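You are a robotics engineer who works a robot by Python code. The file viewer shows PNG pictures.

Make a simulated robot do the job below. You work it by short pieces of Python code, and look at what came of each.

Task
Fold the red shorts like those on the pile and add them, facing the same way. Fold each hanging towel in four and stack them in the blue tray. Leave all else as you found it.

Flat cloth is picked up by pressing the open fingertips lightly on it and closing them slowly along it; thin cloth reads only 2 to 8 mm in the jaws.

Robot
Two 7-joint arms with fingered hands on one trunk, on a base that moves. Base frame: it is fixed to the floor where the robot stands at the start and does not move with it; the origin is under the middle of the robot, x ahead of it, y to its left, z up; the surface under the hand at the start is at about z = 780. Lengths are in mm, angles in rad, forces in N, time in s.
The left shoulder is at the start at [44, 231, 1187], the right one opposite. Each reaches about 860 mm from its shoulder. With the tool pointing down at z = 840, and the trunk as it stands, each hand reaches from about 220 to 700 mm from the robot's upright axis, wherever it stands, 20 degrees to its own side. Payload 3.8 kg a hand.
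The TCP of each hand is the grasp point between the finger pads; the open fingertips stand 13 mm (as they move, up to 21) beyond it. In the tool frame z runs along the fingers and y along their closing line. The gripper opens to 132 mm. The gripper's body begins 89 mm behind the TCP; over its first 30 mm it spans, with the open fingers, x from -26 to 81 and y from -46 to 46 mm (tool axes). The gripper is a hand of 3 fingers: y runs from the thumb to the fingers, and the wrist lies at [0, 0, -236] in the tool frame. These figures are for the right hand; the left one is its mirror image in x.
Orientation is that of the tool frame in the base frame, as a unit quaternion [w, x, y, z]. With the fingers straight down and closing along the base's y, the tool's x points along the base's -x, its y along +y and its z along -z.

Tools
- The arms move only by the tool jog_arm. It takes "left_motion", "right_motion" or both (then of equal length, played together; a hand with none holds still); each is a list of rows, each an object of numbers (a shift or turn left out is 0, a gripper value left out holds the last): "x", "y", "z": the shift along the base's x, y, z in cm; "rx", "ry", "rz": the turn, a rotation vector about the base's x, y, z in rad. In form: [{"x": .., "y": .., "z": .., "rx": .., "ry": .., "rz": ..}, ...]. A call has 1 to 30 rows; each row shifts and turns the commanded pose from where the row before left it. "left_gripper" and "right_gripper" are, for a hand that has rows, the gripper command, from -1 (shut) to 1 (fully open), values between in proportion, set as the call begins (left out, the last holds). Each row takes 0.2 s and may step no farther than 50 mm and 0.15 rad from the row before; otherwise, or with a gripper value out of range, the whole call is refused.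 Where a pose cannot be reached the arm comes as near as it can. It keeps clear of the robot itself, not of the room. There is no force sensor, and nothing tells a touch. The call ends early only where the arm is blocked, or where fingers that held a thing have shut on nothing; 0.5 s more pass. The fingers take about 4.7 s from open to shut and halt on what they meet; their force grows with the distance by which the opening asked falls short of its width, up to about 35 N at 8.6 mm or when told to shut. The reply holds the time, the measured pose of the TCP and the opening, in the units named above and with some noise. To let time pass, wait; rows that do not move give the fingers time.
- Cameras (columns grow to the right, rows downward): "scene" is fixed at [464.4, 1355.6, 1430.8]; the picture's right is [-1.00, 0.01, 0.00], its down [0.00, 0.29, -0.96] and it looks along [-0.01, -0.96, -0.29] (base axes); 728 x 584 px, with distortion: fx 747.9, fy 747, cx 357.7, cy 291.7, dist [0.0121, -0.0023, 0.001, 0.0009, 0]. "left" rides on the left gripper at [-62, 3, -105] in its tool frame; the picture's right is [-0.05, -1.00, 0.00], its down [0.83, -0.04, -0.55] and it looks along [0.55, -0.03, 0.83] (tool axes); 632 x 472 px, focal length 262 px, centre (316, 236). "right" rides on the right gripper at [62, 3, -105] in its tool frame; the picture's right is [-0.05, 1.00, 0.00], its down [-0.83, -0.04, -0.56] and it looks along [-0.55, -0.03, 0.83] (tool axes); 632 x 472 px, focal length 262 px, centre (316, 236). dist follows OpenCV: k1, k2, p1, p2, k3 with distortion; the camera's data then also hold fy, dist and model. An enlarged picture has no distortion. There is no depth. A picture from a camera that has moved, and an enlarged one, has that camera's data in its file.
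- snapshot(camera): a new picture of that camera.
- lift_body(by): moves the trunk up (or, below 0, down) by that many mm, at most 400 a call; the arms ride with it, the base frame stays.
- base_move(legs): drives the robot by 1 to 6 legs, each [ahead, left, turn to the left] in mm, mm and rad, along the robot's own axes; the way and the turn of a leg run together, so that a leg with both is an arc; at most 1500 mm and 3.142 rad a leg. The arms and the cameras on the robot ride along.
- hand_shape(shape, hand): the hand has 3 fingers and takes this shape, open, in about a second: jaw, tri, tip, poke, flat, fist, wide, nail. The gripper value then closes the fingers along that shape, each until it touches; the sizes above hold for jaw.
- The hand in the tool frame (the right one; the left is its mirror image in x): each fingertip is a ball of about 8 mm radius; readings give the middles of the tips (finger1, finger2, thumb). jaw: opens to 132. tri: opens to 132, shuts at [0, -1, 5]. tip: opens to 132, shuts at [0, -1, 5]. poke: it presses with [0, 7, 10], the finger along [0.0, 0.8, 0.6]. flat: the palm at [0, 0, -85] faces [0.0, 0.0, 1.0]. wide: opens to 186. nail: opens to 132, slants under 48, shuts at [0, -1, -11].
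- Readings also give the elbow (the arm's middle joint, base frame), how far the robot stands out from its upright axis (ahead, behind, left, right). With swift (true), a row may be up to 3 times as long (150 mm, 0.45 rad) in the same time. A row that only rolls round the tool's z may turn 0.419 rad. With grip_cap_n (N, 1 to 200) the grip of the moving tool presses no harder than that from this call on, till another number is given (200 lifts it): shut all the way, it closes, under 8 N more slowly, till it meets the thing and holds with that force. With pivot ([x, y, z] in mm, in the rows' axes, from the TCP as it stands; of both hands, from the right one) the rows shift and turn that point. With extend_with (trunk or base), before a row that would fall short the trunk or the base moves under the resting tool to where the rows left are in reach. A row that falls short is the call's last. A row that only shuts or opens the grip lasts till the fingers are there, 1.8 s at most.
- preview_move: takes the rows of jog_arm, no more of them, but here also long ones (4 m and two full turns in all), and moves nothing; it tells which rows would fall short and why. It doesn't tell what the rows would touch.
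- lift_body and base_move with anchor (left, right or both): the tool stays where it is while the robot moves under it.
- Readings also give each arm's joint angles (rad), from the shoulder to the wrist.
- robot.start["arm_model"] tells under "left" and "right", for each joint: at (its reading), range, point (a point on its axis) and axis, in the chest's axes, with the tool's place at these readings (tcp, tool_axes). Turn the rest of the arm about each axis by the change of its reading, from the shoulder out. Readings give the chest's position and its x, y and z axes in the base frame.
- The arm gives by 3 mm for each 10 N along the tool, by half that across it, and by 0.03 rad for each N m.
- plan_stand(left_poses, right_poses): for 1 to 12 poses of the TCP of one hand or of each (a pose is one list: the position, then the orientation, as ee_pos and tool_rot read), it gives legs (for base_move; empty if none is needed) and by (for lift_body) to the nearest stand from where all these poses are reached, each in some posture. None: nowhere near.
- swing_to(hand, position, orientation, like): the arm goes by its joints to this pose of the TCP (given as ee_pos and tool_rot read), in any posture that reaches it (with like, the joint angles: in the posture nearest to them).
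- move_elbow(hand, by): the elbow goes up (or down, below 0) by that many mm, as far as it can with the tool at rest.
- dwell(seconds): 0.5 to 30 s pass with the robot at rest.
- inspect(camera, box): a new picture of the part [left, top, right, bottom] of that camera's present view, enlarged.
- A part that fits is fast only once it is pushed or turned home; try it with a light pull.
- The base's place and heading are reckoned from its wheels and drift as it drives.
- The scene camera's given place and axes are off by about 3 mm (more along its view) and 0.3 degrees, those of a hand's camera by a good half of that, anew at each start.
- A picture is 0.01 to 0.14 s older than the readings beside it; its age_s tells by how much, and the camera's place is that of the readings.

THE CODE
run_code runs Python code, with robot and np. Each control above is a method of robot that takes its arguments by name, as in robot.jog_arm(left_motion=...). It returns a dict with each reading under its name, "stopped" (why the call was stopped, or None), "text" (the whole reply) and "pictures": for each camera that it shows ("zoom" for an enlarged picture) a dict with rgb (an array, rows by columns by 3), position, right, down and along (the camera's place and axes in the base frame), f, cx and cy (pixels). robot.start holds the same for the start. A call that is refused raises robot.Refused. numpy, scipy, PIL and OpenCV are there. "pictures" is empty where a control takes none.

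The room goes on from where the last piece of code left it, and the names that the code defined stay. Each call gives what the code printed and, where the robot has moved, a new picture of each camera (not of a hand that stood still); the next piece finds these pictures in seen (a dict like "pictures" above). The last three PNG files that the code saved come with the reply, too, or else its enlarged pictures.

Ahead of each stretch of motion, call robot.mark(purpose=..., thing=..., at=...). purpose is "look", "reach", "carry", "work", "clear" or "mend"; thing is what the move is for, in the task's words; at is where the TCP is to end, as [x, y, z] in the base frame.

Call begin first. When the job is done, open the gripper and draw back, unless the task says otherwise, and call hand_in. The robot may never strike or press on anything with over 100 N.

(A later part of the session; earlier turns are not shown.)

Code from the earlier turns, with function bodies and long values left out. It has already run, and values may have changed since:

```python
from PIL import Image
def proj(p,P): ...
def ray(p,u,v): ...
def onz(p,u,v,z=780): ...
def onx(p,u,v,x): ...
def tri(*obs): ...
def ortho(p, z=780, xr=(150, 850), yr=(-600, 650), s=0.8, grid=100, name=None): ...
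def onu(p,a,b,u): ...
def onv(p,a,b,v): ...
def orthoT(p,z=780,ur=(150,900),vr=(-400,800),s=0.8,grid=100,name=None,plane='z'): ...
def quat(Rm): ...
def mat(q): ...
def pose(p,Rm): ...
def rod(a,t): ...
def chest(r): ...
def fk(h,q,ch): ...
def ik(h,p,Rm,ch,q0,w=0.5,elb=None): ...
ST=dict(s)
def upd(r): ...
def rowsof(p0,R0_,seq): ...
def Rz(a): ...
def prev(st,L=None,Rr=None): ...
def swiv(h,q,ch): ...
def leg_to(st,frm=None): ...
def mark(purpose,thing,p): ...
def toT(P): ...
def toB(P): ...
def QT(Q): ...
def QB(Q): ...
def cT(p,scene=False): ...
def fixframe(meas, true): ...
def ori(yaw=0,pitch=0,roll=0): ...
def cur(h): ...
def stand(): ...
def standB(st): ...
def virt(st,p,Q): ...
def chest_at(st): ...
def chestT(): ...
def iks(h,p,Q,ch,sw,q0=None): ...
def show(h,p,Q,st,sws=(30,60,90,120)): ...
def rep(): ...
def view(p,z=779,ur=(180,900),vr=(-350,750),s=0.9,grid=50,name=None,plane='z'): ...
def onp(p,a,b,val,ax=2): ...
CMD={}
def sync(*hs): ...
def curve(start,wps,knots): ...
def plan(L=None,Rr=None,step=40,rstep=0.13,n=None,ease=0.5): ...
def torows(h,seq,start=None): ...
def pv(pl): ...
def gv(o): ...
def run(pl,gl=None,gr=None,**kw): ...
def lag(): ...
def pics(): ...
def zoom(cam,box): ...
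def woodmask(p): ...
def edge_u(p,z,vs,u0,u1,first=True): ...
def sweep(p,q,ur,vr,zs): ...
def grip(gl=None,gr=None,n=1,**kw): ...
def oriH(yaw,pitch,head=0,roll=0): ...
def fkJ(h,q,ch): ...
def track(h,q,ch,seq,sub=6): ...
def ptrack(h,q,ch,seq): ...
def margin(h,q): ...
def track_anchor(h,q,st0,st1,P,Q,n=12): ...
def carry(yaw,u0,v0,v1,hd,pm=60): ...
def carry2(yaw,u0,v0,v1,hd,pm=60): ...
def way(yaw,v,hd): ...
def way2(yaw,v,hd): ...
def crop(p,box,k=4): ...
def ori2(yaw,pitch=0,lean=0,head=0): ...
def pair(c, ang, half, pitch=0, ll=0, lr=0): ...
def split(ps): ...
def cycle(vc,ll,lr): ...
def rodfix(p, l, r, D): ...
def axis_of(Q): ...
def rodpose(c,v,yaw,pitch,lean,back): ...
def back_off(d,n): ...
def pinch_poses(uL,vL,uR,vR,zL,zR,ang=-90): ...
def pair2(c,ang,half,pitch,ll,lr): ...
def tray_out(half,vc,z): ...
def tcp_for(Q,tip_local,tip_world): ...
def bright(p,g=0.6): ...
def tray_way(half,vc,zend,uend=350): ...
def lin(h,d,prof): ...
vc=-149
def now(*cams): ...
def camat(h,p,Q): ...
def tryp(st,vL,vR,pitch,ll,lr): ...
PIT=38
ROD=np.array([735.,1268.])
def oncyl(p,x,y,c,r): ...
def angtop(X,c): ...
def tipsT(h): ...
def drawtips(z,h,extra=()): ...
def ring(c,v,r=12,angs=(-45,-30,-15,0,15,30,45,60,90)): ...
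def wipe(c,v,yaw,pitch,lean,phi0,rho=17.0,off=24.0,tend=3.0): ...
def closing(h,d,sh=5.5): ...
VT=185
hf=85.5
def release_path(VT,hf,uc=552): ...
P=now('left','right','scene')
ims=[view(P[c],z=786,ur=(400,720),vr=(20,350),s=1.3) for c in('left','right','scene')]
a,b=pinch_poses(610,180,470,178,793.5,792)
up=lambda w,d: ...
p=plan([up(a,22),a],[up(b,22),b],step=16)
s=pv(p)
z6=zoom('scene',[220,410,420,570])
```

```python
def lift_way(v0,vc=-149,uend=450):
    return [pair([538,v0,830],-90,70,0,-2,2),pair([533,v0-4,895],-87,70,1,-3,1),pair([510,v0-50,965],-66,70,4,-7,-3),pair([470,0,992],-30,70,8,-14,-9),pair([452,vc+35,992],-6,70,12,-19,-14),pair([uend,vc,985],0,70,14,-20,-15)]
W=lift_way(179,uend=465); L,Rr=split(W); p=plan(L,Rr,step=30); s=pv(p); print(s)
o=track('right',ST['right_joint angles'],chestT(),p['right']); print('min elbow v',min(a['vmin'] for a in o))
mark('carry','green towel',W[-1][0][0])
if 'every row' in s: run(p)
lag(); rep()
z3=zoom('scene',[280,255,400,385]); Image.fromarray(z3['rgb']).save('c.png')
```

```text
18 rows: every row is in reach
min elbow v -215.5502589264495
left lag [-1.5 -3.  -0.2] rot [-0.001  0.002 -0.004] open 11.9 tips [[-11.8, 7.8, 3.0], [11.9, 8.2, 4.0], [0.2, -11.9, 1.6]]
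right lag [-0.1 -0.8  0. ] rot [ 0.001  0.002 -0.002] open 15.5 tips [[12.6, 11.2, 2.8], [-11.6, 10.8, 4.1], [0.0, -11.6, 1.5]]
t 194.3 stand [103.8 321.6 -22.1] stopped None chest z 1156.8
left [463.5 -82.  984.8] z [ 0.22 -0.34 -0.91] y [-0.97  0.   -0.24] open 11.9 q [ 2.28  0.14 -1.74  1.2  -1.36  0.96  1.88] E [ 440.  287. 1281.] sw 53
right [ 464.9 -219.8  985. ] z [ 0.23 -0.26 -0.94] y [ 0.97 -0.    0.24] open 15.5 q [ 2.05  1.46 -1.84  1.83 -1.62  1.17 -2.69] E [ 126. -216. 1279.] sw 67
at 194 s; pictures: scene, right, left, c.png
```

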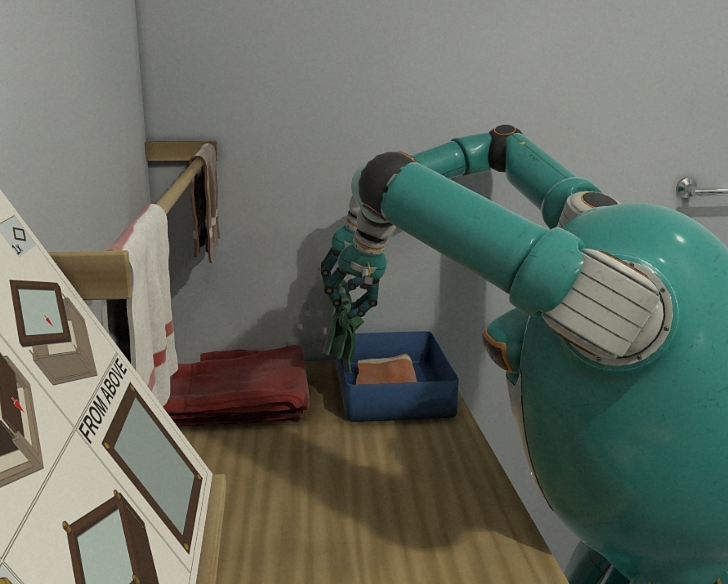

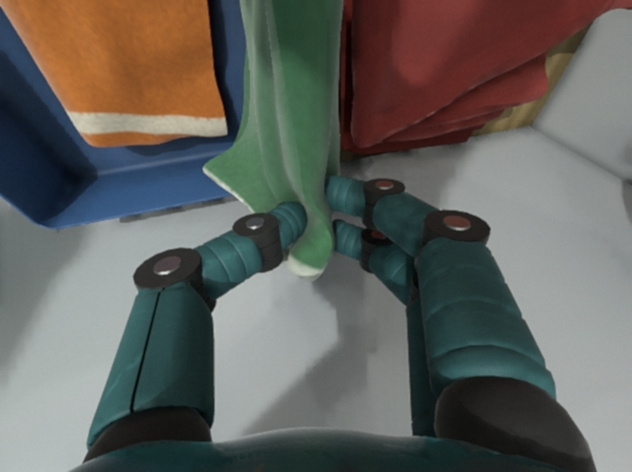

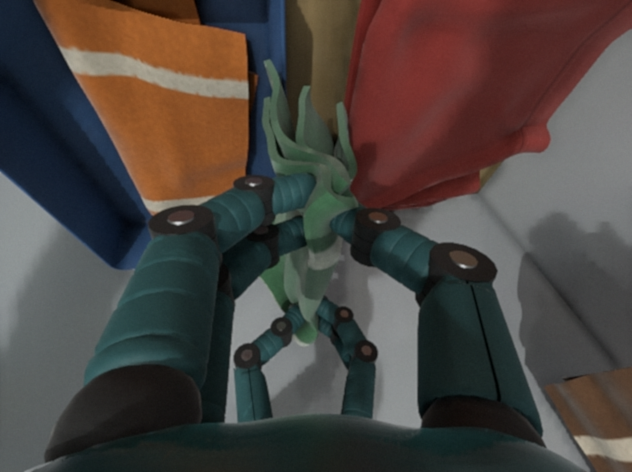

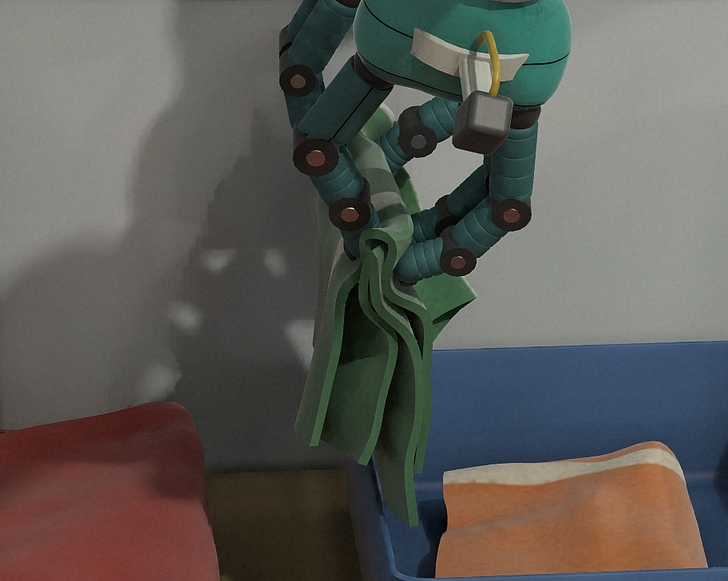

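```python
P=pics()
X,e=tri((P['right'],204,170),(z3,476,297)); print('near corner',X.round(),e)
for n,a,b in(('near inner',(268,61),(415,525)),('far inner',(306,88),(365,462)),('far outer',(340,103),(315,445))):
    X2,e=tri((P['left'],*a),(z3,*b)); print(n,X2.round(),e)
W=[pair([505,vc,965],0,70,21,-20,-15),pair([528,vc,938],0,70,25,-20,-15),pair([515,vc,903],0,70,28,-20,-15),pair([455,vc,888],0,70,26,-20,-15),pair([390,vc,865],0,70,21,-20,-15),pair([334,vc,832],0,70,15,-20,-15)]
L,Rr=split(W); p=plan(L,Rr,step=24); s=pv(p); print(s)
o=track('right',ST['right_joint angles'],chestT(),p['right']); print('min elbow v',min(a['vmin'] for a in o))
```

```text
near corner [ 413. -234.  899.] [7.3, 7.3]
near inner [462. -66. 848.] [3.0, 3.0]
far inner [484. -74. 875.] [2.9, 2.9]
far outer [507. -83. 881.] [1.9, 1.9]
14 rows: every row is in reach
min elbow v -235.7560406205087
at 195 s; pictures: scene
```

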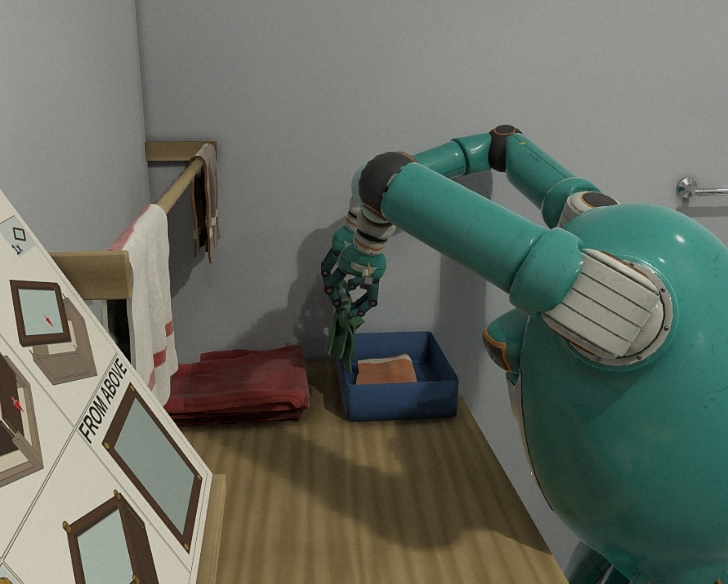

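```python
mark('carry','green towel',W[-1][0][0])
run(p); lag()
z3=zoom('scene',[320,310,480,430]); Image.fromarray(z3['rgb']).save('c.png')
```

```text
left lag [-0.6 -2.7 -0.3] rot [-0.002 -0.004  0.002] open 11.6 tips [[-11.8, 7.8, 3.0], [12.3, 7.1, 3.6], [0.2, -11.9, 1.6]]
right lag [ 0.9 -0.8  0.5] rot [-0.002 -0.004 -0.   ] open 14.5 tips [[12.1, 11.0, 4.7], [-12.4, 11.1, 3.8], [0.0, -11.6, 1.5]]
at 199 s; pictures: scene, right, left, c.png
```

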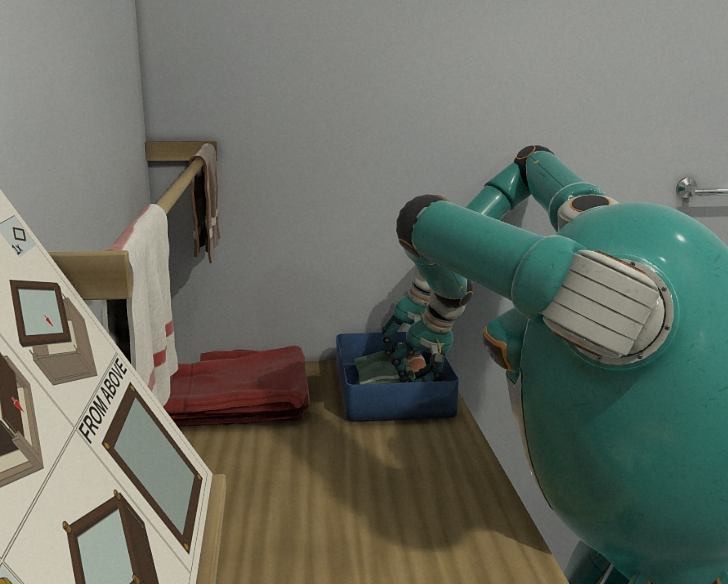

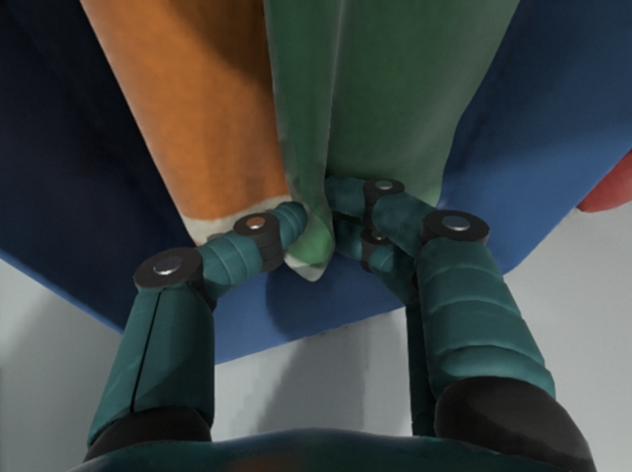

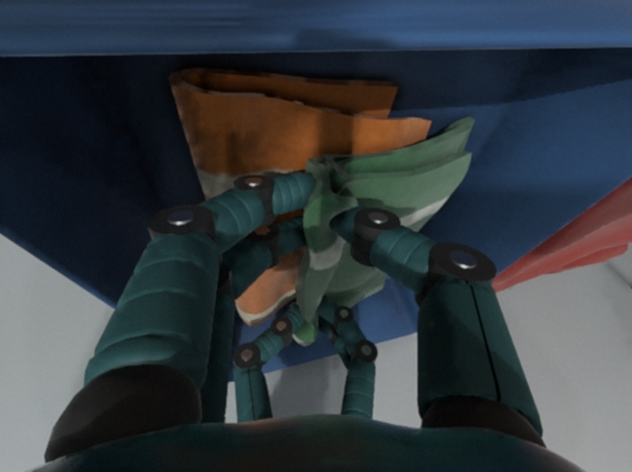

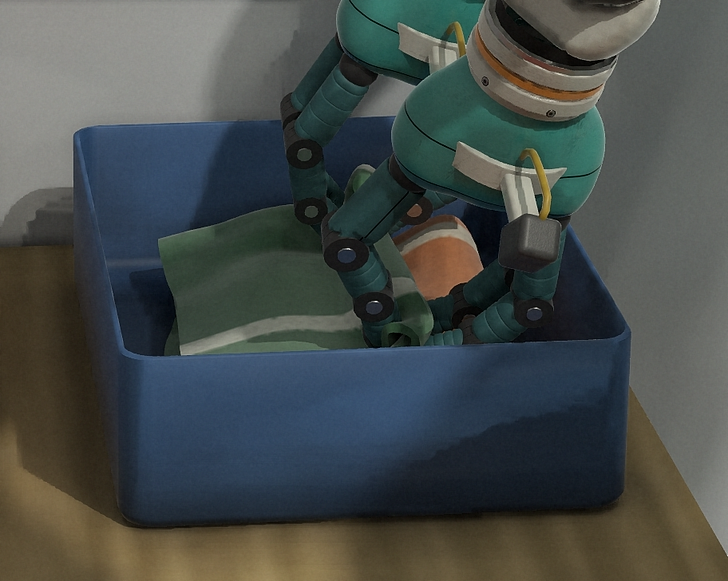

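```python
P=pics()
for n,x,y,z in(('or fold L',170,77,797),('or top',431,121,791),('or bottom',397,87,785),('gr inner',473,119,800),('gr top',471,154,812),('gr ridge L',310,160,835)): print(n,onp(P['left'],x,y,z).round())
for n,x,y,z in(('or fold R',190,240,805),('gr far R',441,200,815)): print(n,onp(P['right'],x,y,z).round())
print('gr far R corner',onp(z3,160,240,-255,1).round(), 'or fold R',onp(z3,465,225,-250,1).round(),'gr top L',onp(z3,181,353,-70,1).round())
a=view(P['left'],z=800,ur=(200,520),vr=(-330,30),s=1.8); b=view(P['right'],z=805,ur=(200,520),vr=(-330,30),s=1.8)
Image.fromarray(np.hstack([a,b])).save('b.png')
z2=zoom('left',[280,70,500,235]); Image.fromarray(bright(z2)).save('a.png')
```

```text
or fold L [286. -31. 797.]
or top [407. -62. 791.]
or bottom [384. -46. 785.]
gr inner [424. -57. 800.]
gr top [423. -70. 812.]
gr ridge L [328. -43. 835.]
or fold R [ 268. -240.  805.]
gr far R [ 420. -247.  815.]
gr far R corner [ 441. -255.  801.] or fold R [ 289. -250.  806.] gr top L [448. -70. 822.]
at 199 s; pictures: b.png, a.png
```

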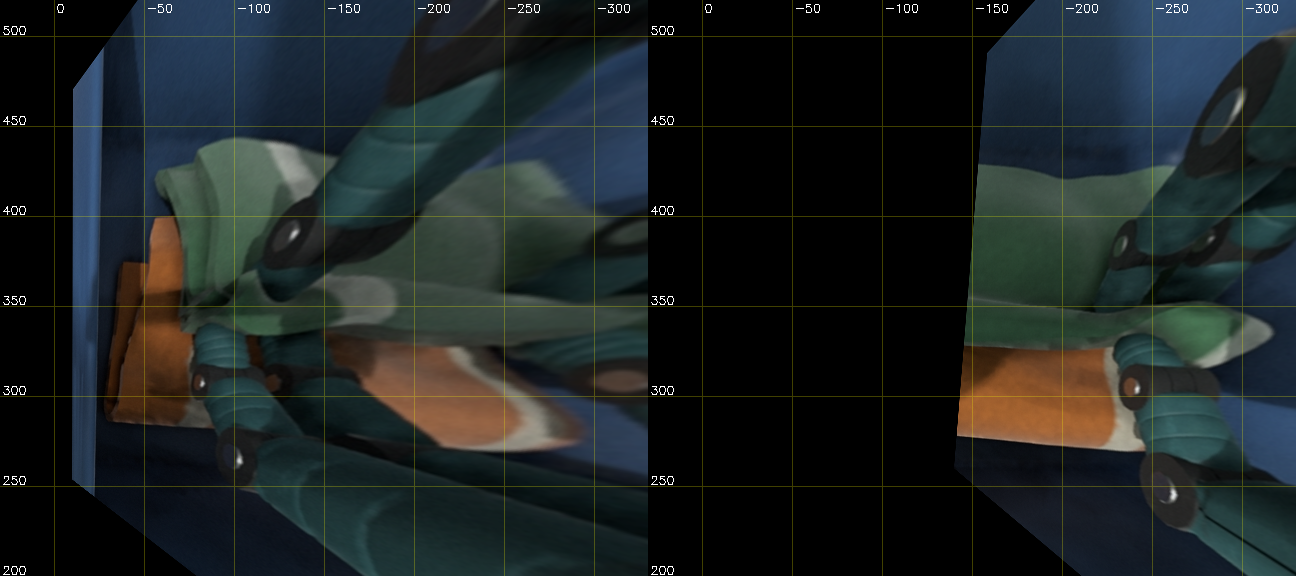

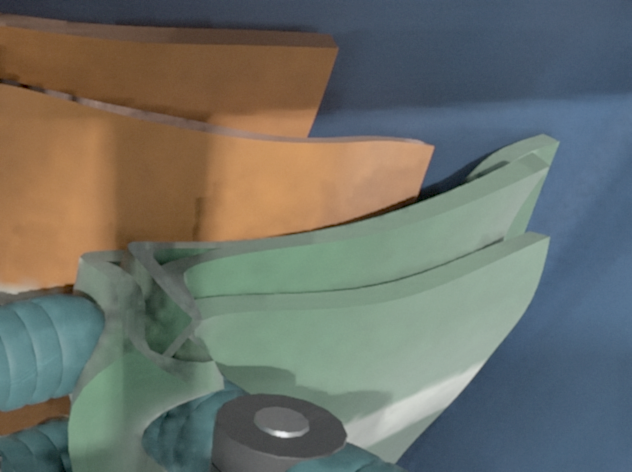

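```python
mark('carry','green towel',[319,vc+70,834])
Wa=[pair([329,vc,840],0,70,15,-20,-15),pair([321,vc,840],0,70,14,-20,-15),pair([319,vc,835],0,70,12,-20,-15)]
L,Rr=split(Wa); p=plan(L,Rr,n=4); run(p)
mark('clear','green towel',[322,vc+70,842])
Wb=[pair([321,vc,837],0,70,8,-20,-15),pair([322,vc,841],0,70,5,-20,-15)]
L,Rr=split(Wb); p=plan(L,Rr,n=6); run(p,gl=50,gr=50); lag()
z3=zoom('scene',[320,310,480,430]); Image.fromarray(z3['rgb']).save('c.png')
```

```text
left lag [-0.8 -1.4 -0.2] rot [-0.001 -0.005 -0.   ] open 50.8 tips [[-11.8, 32.9, 5.2], [12.1, 33.3, 5.2], [0.1, -34.1, 4.1]]
right lag [ 0.8 -1.  -0.3] rot [-0.001 -0.     0.006] open 50.2 tips [[12.3, 32.7, 4.8], [-11.9, 32.4, 4.9], [0.6, -33.5, 4.1]]
at 202 s; pictures: scene, right, left, c.png
```

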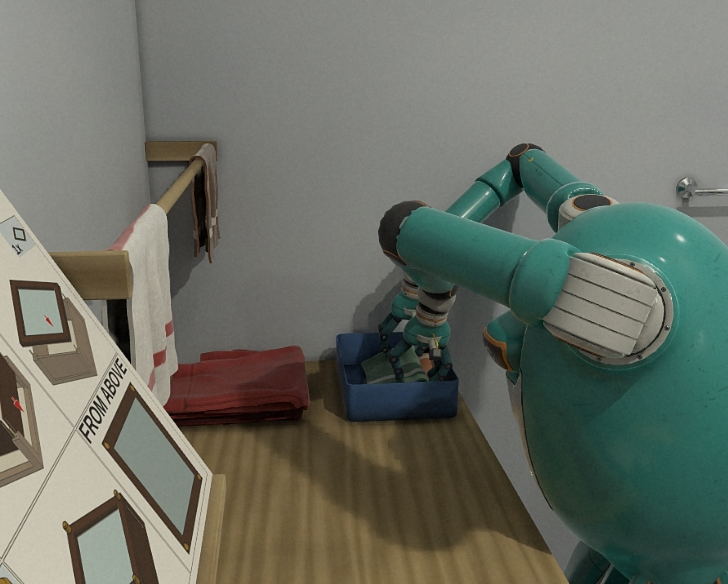

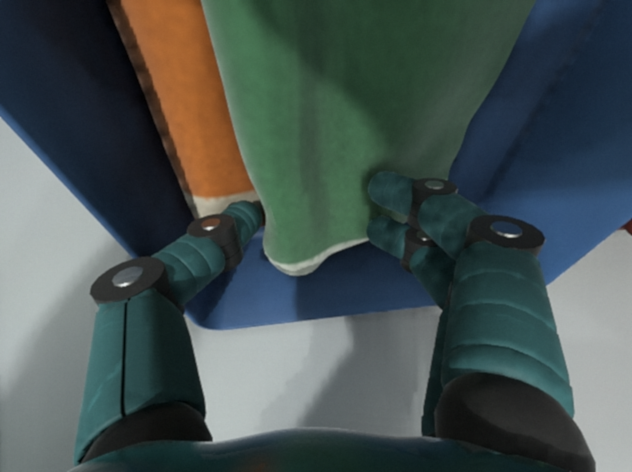

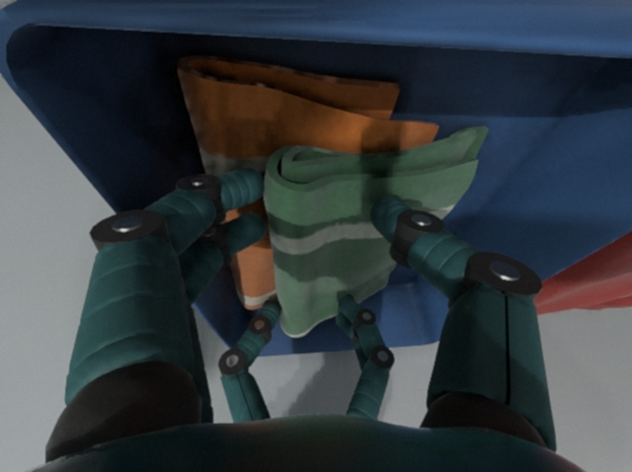

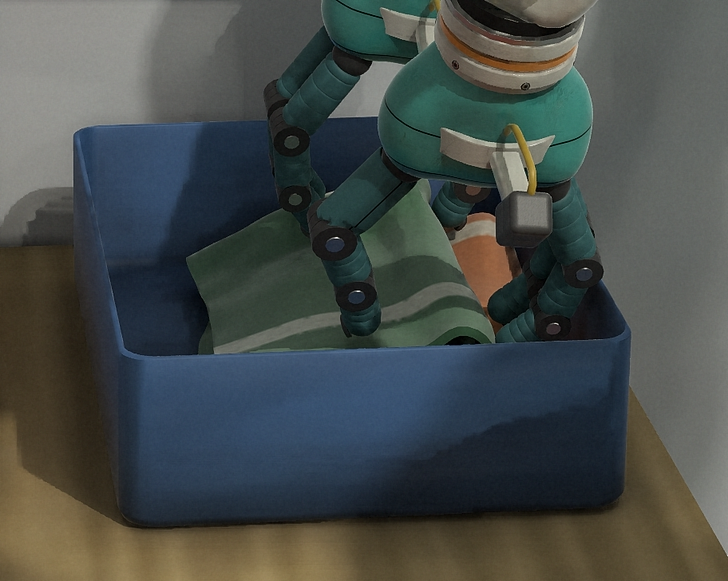

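```python
mark('clear','green towel',[365,-45,950])
L=[(np.array([315,-78,855.]),ori2(90,4,-20)),(np.array([322,-70,895.]),ori2(90,6,-19)),(np.array([365,-45,950.]),ori2(90,8,-17))]
Rr=[(np.array([315,-218,855.]),ori2(-90,4,-15)),(np.array([322,-212,895.]),ori2(-90,6,-15)),(np.array([365,-191,950.]),ori2(-90,8,-13))]
p=plan(L,Rr,step=24); s=pv(p); print(s)
if 'every row' in s: run(p)
rep(); P=now('left','right','scene')
a=view(P['left'],z=810,ur=(200,520),vr=(-330,30),s=1.8); b=view(P['right'],z=810,ur=(200,520),vr=(-330,30),s=1.8)
Image.fromarray(np.hstack([a,b])).save('b.png')
z2=zoom('left',[180,40,420,220]); Image.fromarray(bright(z2)).save('a.png')
z3=zoom('scene',[320,310,480,430]); Image.fromarray(z3['rgb']).save('c.png')
```

```text
6 rows: every row is in reach
t 203.2 stand [103.8 321.6 -22.1] stopped None chest z 1156.9
left [365.  -46.3 949.3] z [ 0.13 -0.29 -0.95] y [-0.99  0.   -0.14] open 50.8 q [ 2.3   0.13 -1.7   1.46 -1.41  0.96  2.17] E [ 433.  282. 1284.] sw 54
right [ 364.8 -191.9  949.8] z [ 0.13 -0.22 -0.97] y [ 0.99 -0.    0.14] open 50.2 q [ 2.03  1.66 -1.9   2.14 -1.68  1.21 -2.61] E [  63. -227. 1272.] sw 68
at 203 s; pictures: scene, right, left, b.png, a.png, c.png
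```

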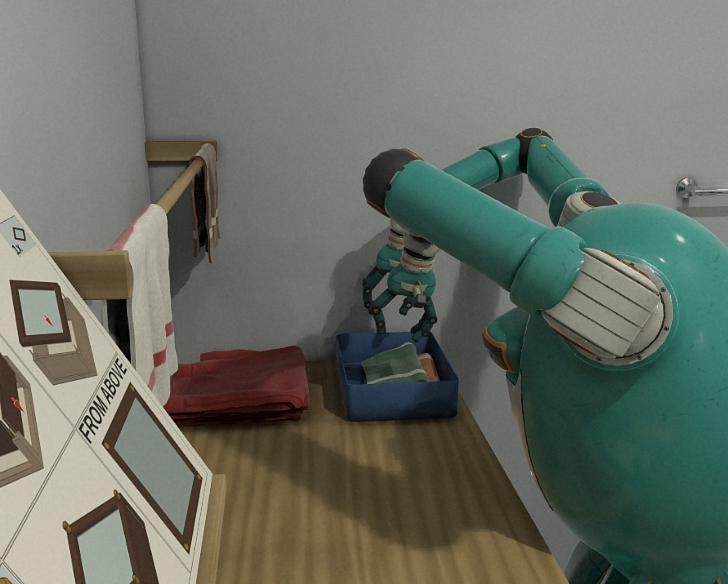

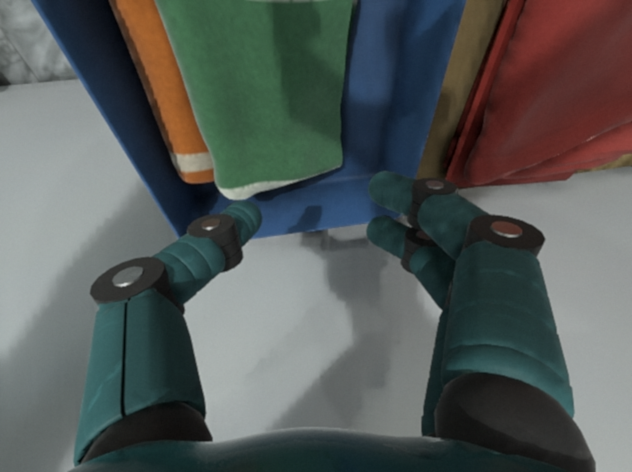

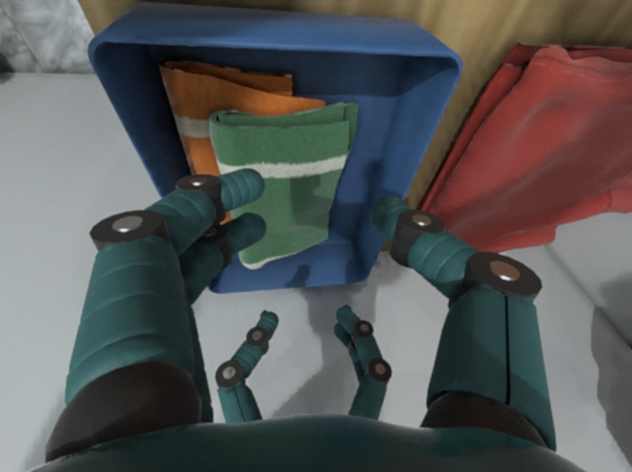

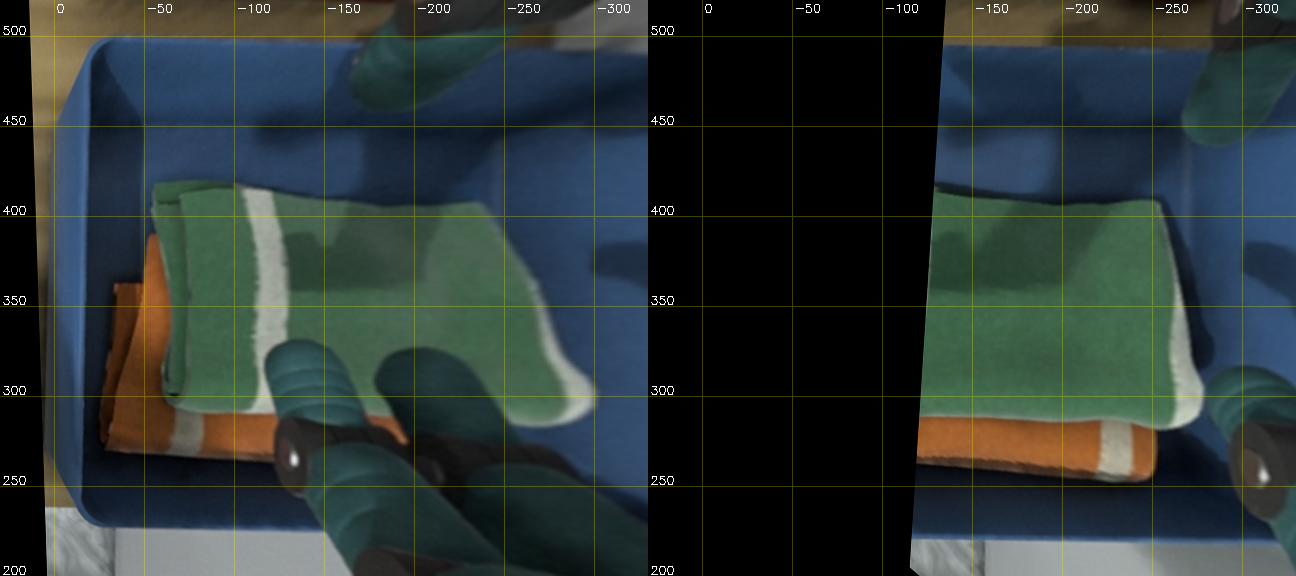

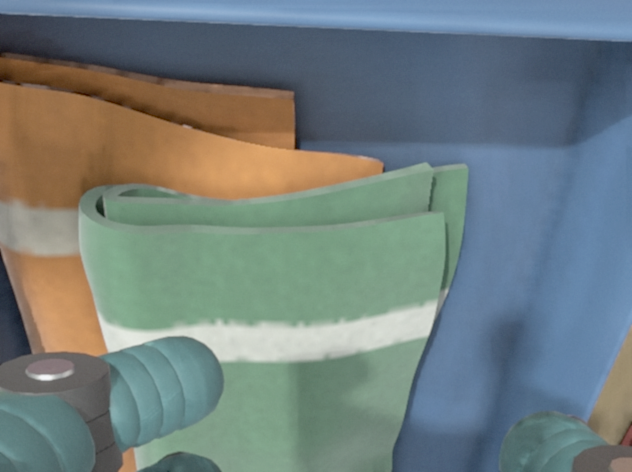

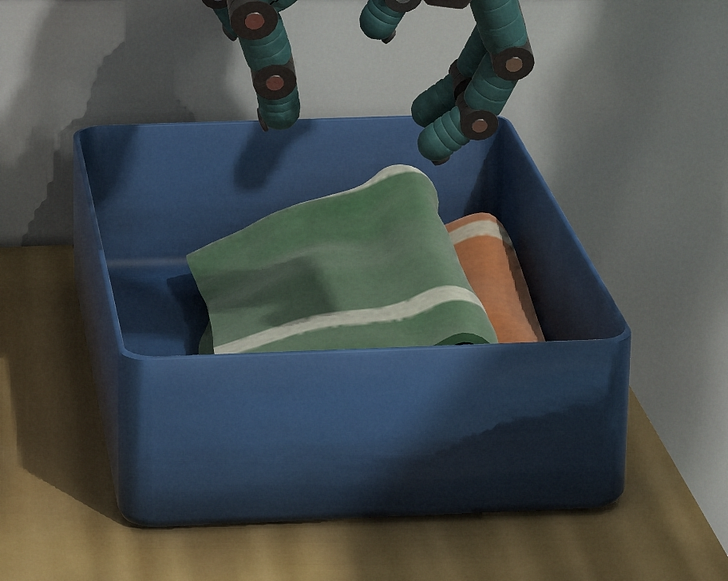

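```python
def rev_way(vc,zend,uend=385,hf=70):
    return [pair([330,vc+60,1005],-8,hf,4,-18,-13),pair([235,vc,990],0,hf,-6,-20,-15),pair([200,vc,950],0,hf,-12,-20,-15),pair([212,vc,915],0,hf,-15,-20,-15),pair([270,vc,905],0,hf,-15,-20,-15),pair([335,vc,885],0,hf,-14,-20,-15),pair([uend,vc,zend],0,hf,-12,-20,-15)]
L,Rr=split(rev_way(-152,840)); p=plan(L,Rr,step=30); print(pv(p))
for h in('left','right'):
    o=track(h,ST[h+'_joint angles'],chestT(),p[h])
    for (P_,Q),a in list(zip(p[h],o))[::2]: print(h[0],np.round(P_),'err %.0f'%a['err'],a['q'].round(2),'E',a['E'].round(),'W',a['W'].round())
print({k:v for k,v in ST.items() if 'stands' in k or 'out' in k})
```

```text
19 rows: every row is in reach
l [363. -38. 964.] err 0 [ 2.31  0.17 -1.67  1.5  -1.39  0.96  2.14] E [ 440.  293. 1294.] W [ 336.   33. 1188.]
l [ 346.  -23. 1002.] err 0 [ 2.33  0.26 -1.59  1.58 -1.32  0.99  2.05] E [ 451.  313. 1311.] W [ 336.   50. 1226.]
l [ 311.  -38. 1003.] err 0 [ 2.33  0.2  -1.56  1.54 -1.29  0.98  2.09] E [ 440.  299. 1305.] W [ 315.   38. 1227.]
l [257. -75. 996.] err 0 [ 2.34  0.04 -1.52  1.39 -1.25  0.96  2.18] E [ 406.  263. 1288.] W [ 274.    4. 1217.]
l [211. -82. 972.] err 0 [ 2.31 -0.04 -1.52  1.37 -1.26  0.89  2.27] E [ 392.  248. 1270.] W [ 246.   -1. 1191.]
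l [209. -82. 918.] err 0 [ 2.18 -0.07 -1.59  1.36 -1.28  0.79  2.24] E [ 406.  245. 1228.] W [ 265.   -1. 1133.]
l [260. -82. 907.] err 0 [ 2.09 -0.01 -1.6   1.32 -1.26  0.81  2.1 ] E [ 432.  260. 1211.] W [ 318.   -1. 1121.]
l [315. -82. 893.] err 0 [ 2.02  0.04 -1.61  1.25 -1.24  0.84  1.94] E [ 451.  274. 1194.] W [ 370.   -1. 1108.]
l [361. -82. 867.] err 0 [ 1.94  0.05 -1.63  1.14 -1.24  0.86  1.81] E [ 459.  281. 1171.] W [ 411.   -1. 1083.]
l [385. -82. 840.] err 0 [ 1.89  0.04 -1.65  1.06 -1.25  0.86  1.73] E [ 459.  281. 1151.] W [ 431.   -1. 1057.]
r [ 358. -182.  964.] err 0 [ 2.07  1.67 -1.88  2.17 -1.64  1.27 -2.58] E [  59. -225. 1276.] W [ 330. -128. 1193.]
r [ 329. -163. 1002.] err 0 [ 2.16  1.71 -1.84  2.24 -1.53  1.43 -2.49] E [  45. -222. 1284.] W [ 316. -108. 1232.]
r [ 293. -177. 1003.] err 0 [ 2.17  1.8  -1.85  2.27 -1.52  1.51 -2.58] E [  17. -221. 1277.] W [ 295. -120. 1233.]
r [ 253. -215.  996.] err 0 [ 2.15  1.91 -1.88  2.25 -1.56  1.56 -2.79] E [ -19. -218. 1265.] W [ 270. -155. 1224.]
r [ 211. -222.  972.] err 0 [ 2.1   1.98 -1.92  2.3  -1.62  1.58 -2.86] E [ -40. -214. 1257.] W [ 248. -161. 1197.]
r [ 209. -222.  918.] err 0 [ 1.99  1.85 -2.02  2.25 -1.69  1.48 -2.79] E [  -0. -224. 1258.] W [ 267. -161. 1139.]
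r [ 260. -222.  907.] err 0 [ 1.97  1.66 -2.02  2.11 -1.63  1.43 -2.76] E [  61. -229. 1262.] W [ 319. -161. 1127.]
r [ 315. -222.  893.] err 0 [ 1.94  1.48 -2.    1.94 -1.58  1.38 -2.76] E [ 117. -225. 1258.] W [ 371. -161. 1114.]
r [ 361. -222.  867.] err 0 [ 1.88  1.34 -1.99  1.79 -1.56  1.31 -2.76] E [ 162. -217. 1243.] W [ 413. -161. 1089.]
r [ 385. -222.  840.] err 0 [ 1.83  1.25 -1.98  1.69 -1.57  1.26 -2.76] E [ 187. -211. 1227.] W [ 433. -161. 1063.]
{'stands out': [500.0, 280.0, 310.0, 600.0], "left joints allow a turn about the tool's z of": [5.061, -0.873], "right joints allow a turn about the tool's z of": [5.585, -0.349]}
at 203 s; pictures: scene
```

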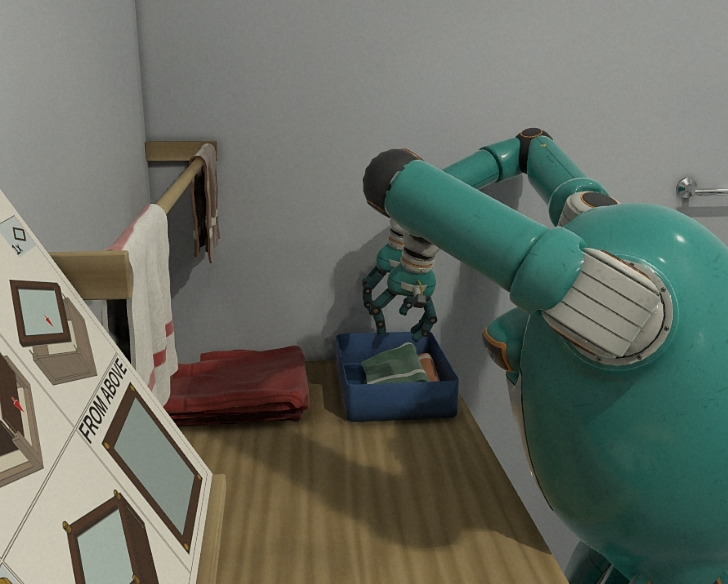

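```python
def moved(st,h):
    s0=stand(); D=Rz(np.radians(st[2]-s0[2])); p,Q=cur(h)
    return np.array([st[0],st[1],0])+D@(p-np.array([s0[0],s0[1],0])),D@Q
def test_white(st,pit,ll,lr,verbose=False):
    res=[]
    for h,v,yaw,lean in(('left',625,90,ll),('right',461,-90,lr)):
        pre=rodpose(ROD,v,yaw,pit,lean,75); g=rodpose(ROD+[4,4],v,yaw,pit,lean,0)
        dv=0 if h=='left' else -160
        seq=[(np.array([520,380+dv,1080.]),ori2(yaw,20,lean-5)),(np.array([580,540+dv,1230.]),ori2(yaw,31,lean)),(np.array([635,pre[0][1]-10,1315.]),ori2(yaw,pit,lean)),pre,g,(np.array([655,v,1345.]),ori2(yaw,pit,lean)),(np.array([565,v-15,1330.]),ori2(yaw,40,lean)),(np.array([538,v-45,1265.]),ori2(yaw,40,lean))]
        o=track(h,ST[h+'_joint angles'],chest_at(st),seq)
        res.append('%s err %.0f q4min %.2f q1max %.2f Ev %.0f..%.0f'%(h[0],max(a['err'] for a in o),min(a['q'][3] for a in o),max(a['q'][0] for a in o),min(a['E'][1] for a in o),max(a['E'][1] for a in o)))
    return res
for st in((100,480,-5),(100,450,0),(100,420,0),(102,400,5),(100,480,-12),(100,520,-15),(104,560,-22)):
    print(st,test_white(st,38,2,10))
print(chestT()[0],chest_at(tuple(stand()))[0])
```

```text
(100, 480, -5) ['l err 0 q4min 1.39 q1max 2.78 Ev 681..871', 'r err 0 q4min 1.04 q1max 2.66 Ev -27..219']
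(100, 450, 0) ['l err 0 q4min 1.31 q1max 2.74 Ev 680..858', 'r err 0 q4min 1.10 q1max 2.67 Ev -50..200']
(100, 420, 0) ['l err 0 q4min 1.33 q1max 2.74 Ev 679..850', 'r err 0 q4min 1.01 q1max 2.68 Ev -63..199']
(102, 400, 5) ['l err 0 q4min 1.24 q1max 2.70 Ev 677..839', 'r err 0 q4min 1.09 q1max 2.69 Ev -76..183']
(100, 480, -12) ['l err 0 q4min 1.52 q1max 2.84 Ev 680..875', 'r err 0 q4min 0.82 q1max 2.65 Ev -16..247']
(100, 520, -15) ['l err 0 q4min 1.53 q1max 2.85 Ev 680..884', 'r err 0 q4min 0.83 q1max 2.64 Ev 15..265']
(104, 560, -22) ['l err 0 q4min 1.61 q1max 2.90 Ev 678..889', 'r err 0 q4min 0.67 q1max 2.61 Ev 55..306']
[ 107.818  316.085 1156.9  ] [ 112.481  320.638 1157.8  ]
at 203 s; pictures: none, as the robot has not moved
```

```python
Sw=(100,420,0); LL,LR=2,10
preL=rodpose(ROD,625,90,PIT,LL,75); preR=rodpose(ROD,461,-90,PIT,LR,75)
L=[(np.array([535,370,1075.]),ori2(90,20,-8,8)),(np.array([585,540,1230.]),ori2(90,31,-1,2)),(np.array([635,612,1316.]),ori2(90,37,2)),preL]
Rr=[(np.array([560,215,1075.]),ori2(-90,20,-2,8)),(np.array([590,372,1230.]),ori2(-90,31,6,2)),(np.array([635,436,1316.]),ori2(-90,37,10)),preR]
print(moved(Sw,'left')[0],moved(Sw,'right')[0])
s=prev(Sw,L+[rodpose(ROD+[4,4],625,90,PIT,LL,0)],Rr+[rodpose(ROD+[4,4],461,-90,PIT,LR,0)]); print(s)
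if 'every row' in s:
    mark('reach','white towel',preL[0])
    r=upd(robot.base_move(legs=[leg_to(Sw)])); sync(); print(r['stopped']); rep()
    p=plan(L,Rr,step=42); s=pv(p); print(s)
    if 'every row' in s and not r['stopped']:
        run(p,gl=32,gr=32); rep()
        z6=zoom('scene',[40,110,240,270]); Image.fromarray(z6['rgb']).save('b.png')
```

```text
[480.472 177.538 949.3  ] [535.136  42.511 949.8  ]
every row is in reach
stopped in leg 1: the robot was blocked (the scanner: something stands in the base's way); the commanded pose is now the measured one
t 208.2 stand [102.9 389.1  -5.7] stopped stopped in leg 1: the robot was blocked (the scanner: something stands in the base's way); the commanded pose is now the measured one chest z 1157.0
left [458.4 116.  949.4] z [ 0.21 -0.24 -0.95] y [-0.95 -0.28 -0.14] open 50.8 q [ 2.3   0.13 -1.7   1.46 -1.41  0.96  2.17] E [ 430.  450. 1285.] sw 54
right [500.9 -23.3 949.7] z [ 0.2  -0.18 -0.96] y [0.95 0.28 0.14] open 50.2 q [ 2.03  1.66 -1.9   2.14 -1.68  1.21 -2.61] E [ 221. -143. 1272.] sw 68
18 rows: every row is in reach
at 208 s; pictures: scene, right, left
```

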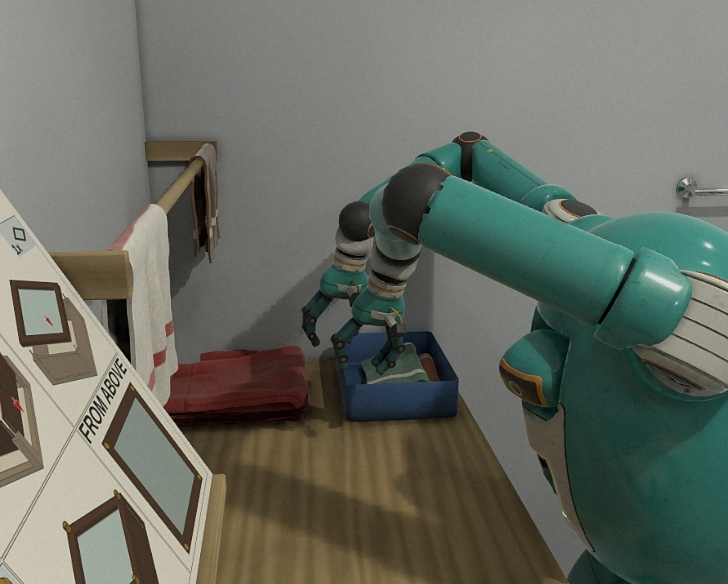

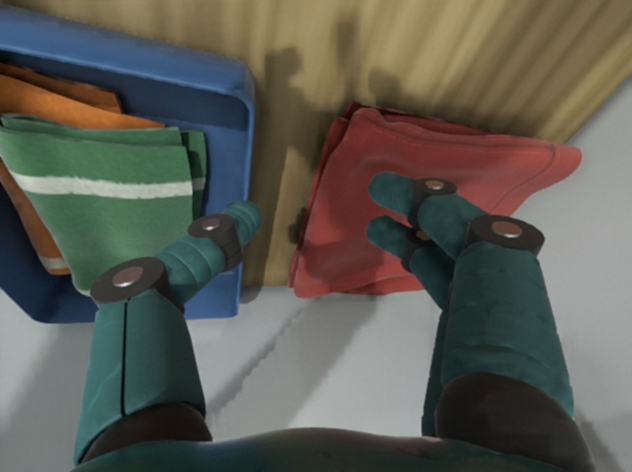

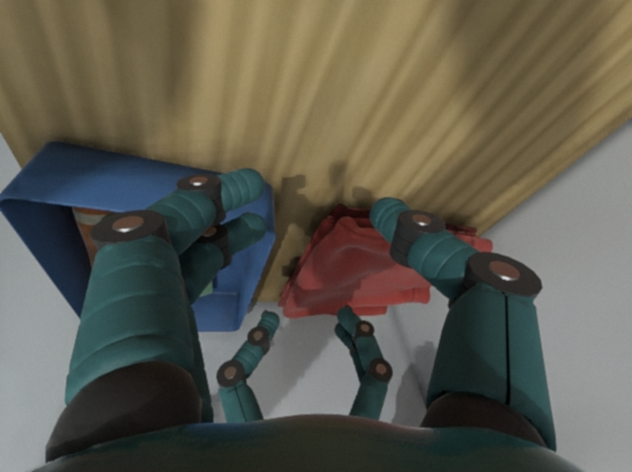

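```python
st=tuple(stand())
for pit,ll,lr in((38,2,10),(38,5,15),(40,8,18),(42,8,18),(40,10,22)):
    pl0=rodpose(ROD,625,90,pit,ll,75); pr0=rodpose(ROD,461,-90,pit,lr,75)
    L=[(np.array([535,350,1075.]),ori2(90,20,-8,8)),(np.array([585,535,1230.]),ori2(90,31,-1,2)),(np.array([635,pl0[0][1]-10,1316.]),ori2(90,pit-1,ll)),pl0]
    Rr=[(np.array([560,195,1075.]),ori2(-90,20,-2,8)),(np.array([590,368,1230.]),ori2(-90,31,8,2)),(np.array([635,pr0[0][1]-14,1316.]),ori2(-90,pit-1,lr)),pr0]
    print(pit,ll,lr,test_white(st,pit,ll,lr),prev(st,L+[rodpose(ROD+[8,6],625,90,pit,ll,0)],Rr+[rodpose(ROD+[8,6],461,-90,pit,lr,0)])[:200])
print(ST['stands out'])
```

```text
38 2 10 ['l err 0 q4min 1.46 q1max 2.81 Ev 678..848', 'r err 0 q4min 0.72 q1max 2.69 Ev -67..223'] every row is in reach
38 5 15 ['l err 0 q4min 1.46 q1max 2.82 Ev 666..839', 'r err 0 q4min 0.81 q1max 2.67 Ev -81..199'] every row is in reach
40 8 18 ['l err 0 q4min 1.50 q1max 2.83 Ev 653..829', 'r err 0 q4min 0.92 q1max 2.66 Ev -88..178'] every row is in reach
42 8 18 ['l err 0 q4min 1.54 q1max 2.83 Ev 653..829', 'r err 0 q4min 0.98 q1max 2.65 Ev -88..170'] every row is in reach
40 10 22 ['l err 0 q4min 1.50 q1max 2.84 Ev 644..823', 'r err 0 q4min 0.96 q1max 2.64 Ev -98..163'] every row is in reach
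[500.0, 280.0, 310.0, 600.0]
at 208 s; pictures: scene
```

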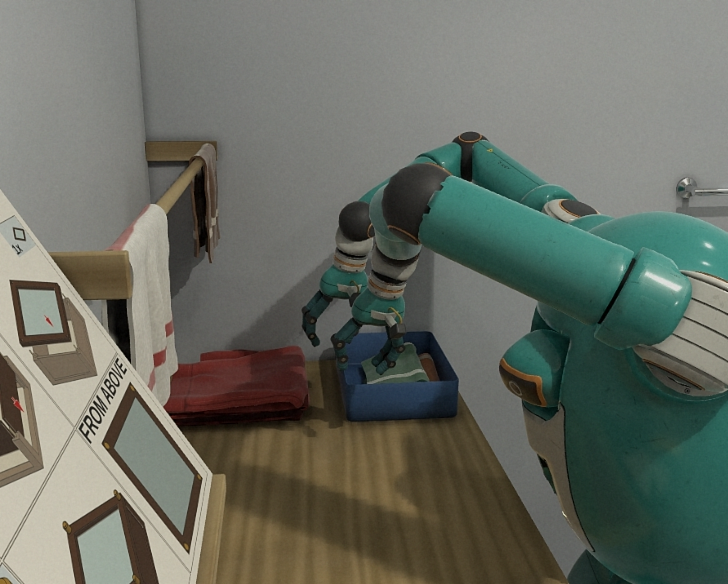

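```python
PIT,LL,LR=38,3,12
preL=rodpose(ROD,625,90,PIT,LL,75); preR=rodpose(ROD,461,-90,PIT,LR,75)
L=[(np.array([530,340,1075.]),ori2(90,20,-8,9)),(np.array([585,532,1230.]),ori2(90,31,-1,2)),(np.array([635,preL[0][1]-10,1316.]),ori2(90,PIT-1,LL)),preL]
Rr=[(np.array([555,188,1075.]),ori2(-90,20,-2,9)),(np.array([590,364,1230.]),ori2(-90,31,7,2)),(np.array([635,preR[0][1]-14,1316.]),ori2(-90,PIT-1,LR)),preR]
p=plan(L,Rr,step=42); s=pv(p); print(s)
mark('reach','white towel',preL[0])
if 'every row' in s:
    run(p,gl=32,gr=32); rep()
    z6=zoom('scene',[40,110,240,270]); Image.fromarray(z6['rgb']).save('b.png')
```

```text
18 rows: every row is in reach
t 212.4 stand [102.8 389.1  -5.7] stopped None chest z 1156.4
left [ 688.1  621.1 1327.8] z [ 0.61  0.05 -0.79] y [-0.79  0.   -0.61] open 31.7 q [ 2.58  1.31 -1.65  1.48 -1.45  1.55  0.78] E [ 352.  796. 1382.] sw 81
right [ 688.9  445.  1326.1] z [ 0.6   0.21 -0.77] y [0.79 0.01 0.62] open 31.4 q [ 2.53  0.48 -1.45  0.9  -1.33  1.35 -2.27] E [ 373.  184. 1390.] sw 65
at 212 s; pictures: scene, right, left, b.png
```

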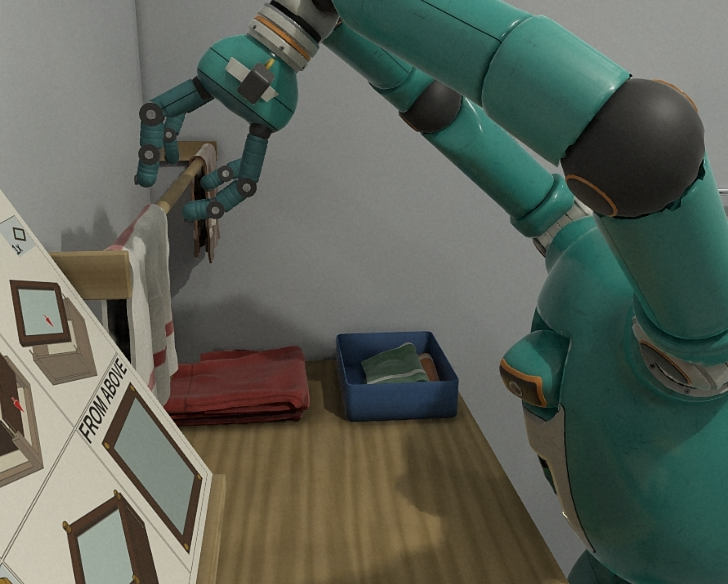

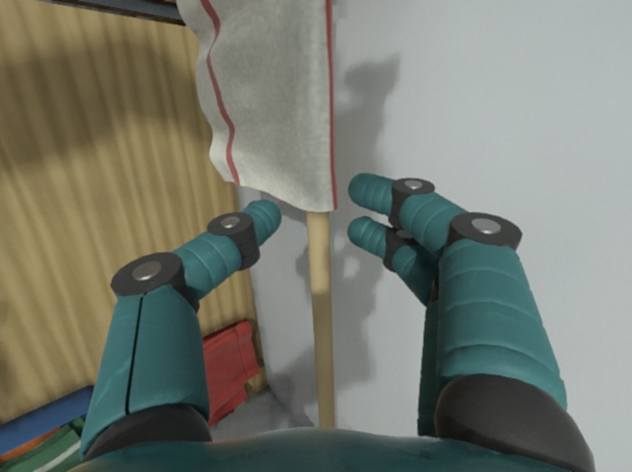

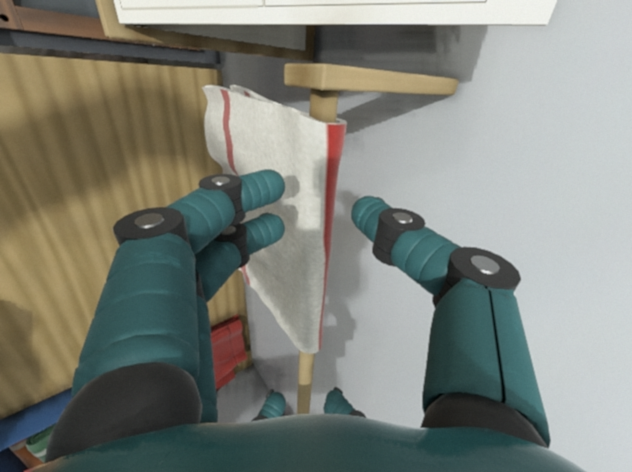

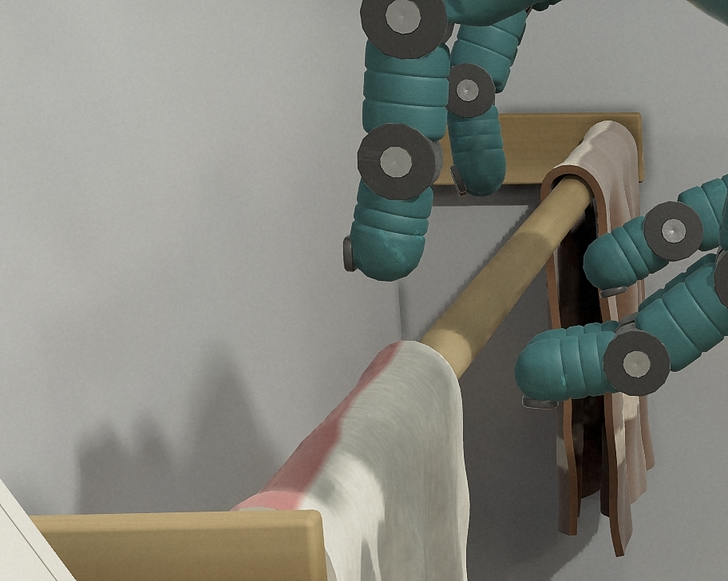

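```python
P=pics()
zl=zoom('left',[275,75,375,150]); zr=zoom('right',[270,175,370,250])
Image.fromarray(np.hstack([zl['rgb'],zr['rgb']])).save('a.png')
zl2=zoom('left',[180,60,300,150]); zr2=zoom('left',[260,315,360,390])
Image.fromarray(np.hstack([zl2['rgb'],zr2['rgb']])).save('b.png')
print(zl['position'],zr['position'])
```

```text
[ 619.059  677.849 1410.6  ] [ 619.38   484.239 1418.5  ]
at 212 s; pictures: a.png, b.png
```

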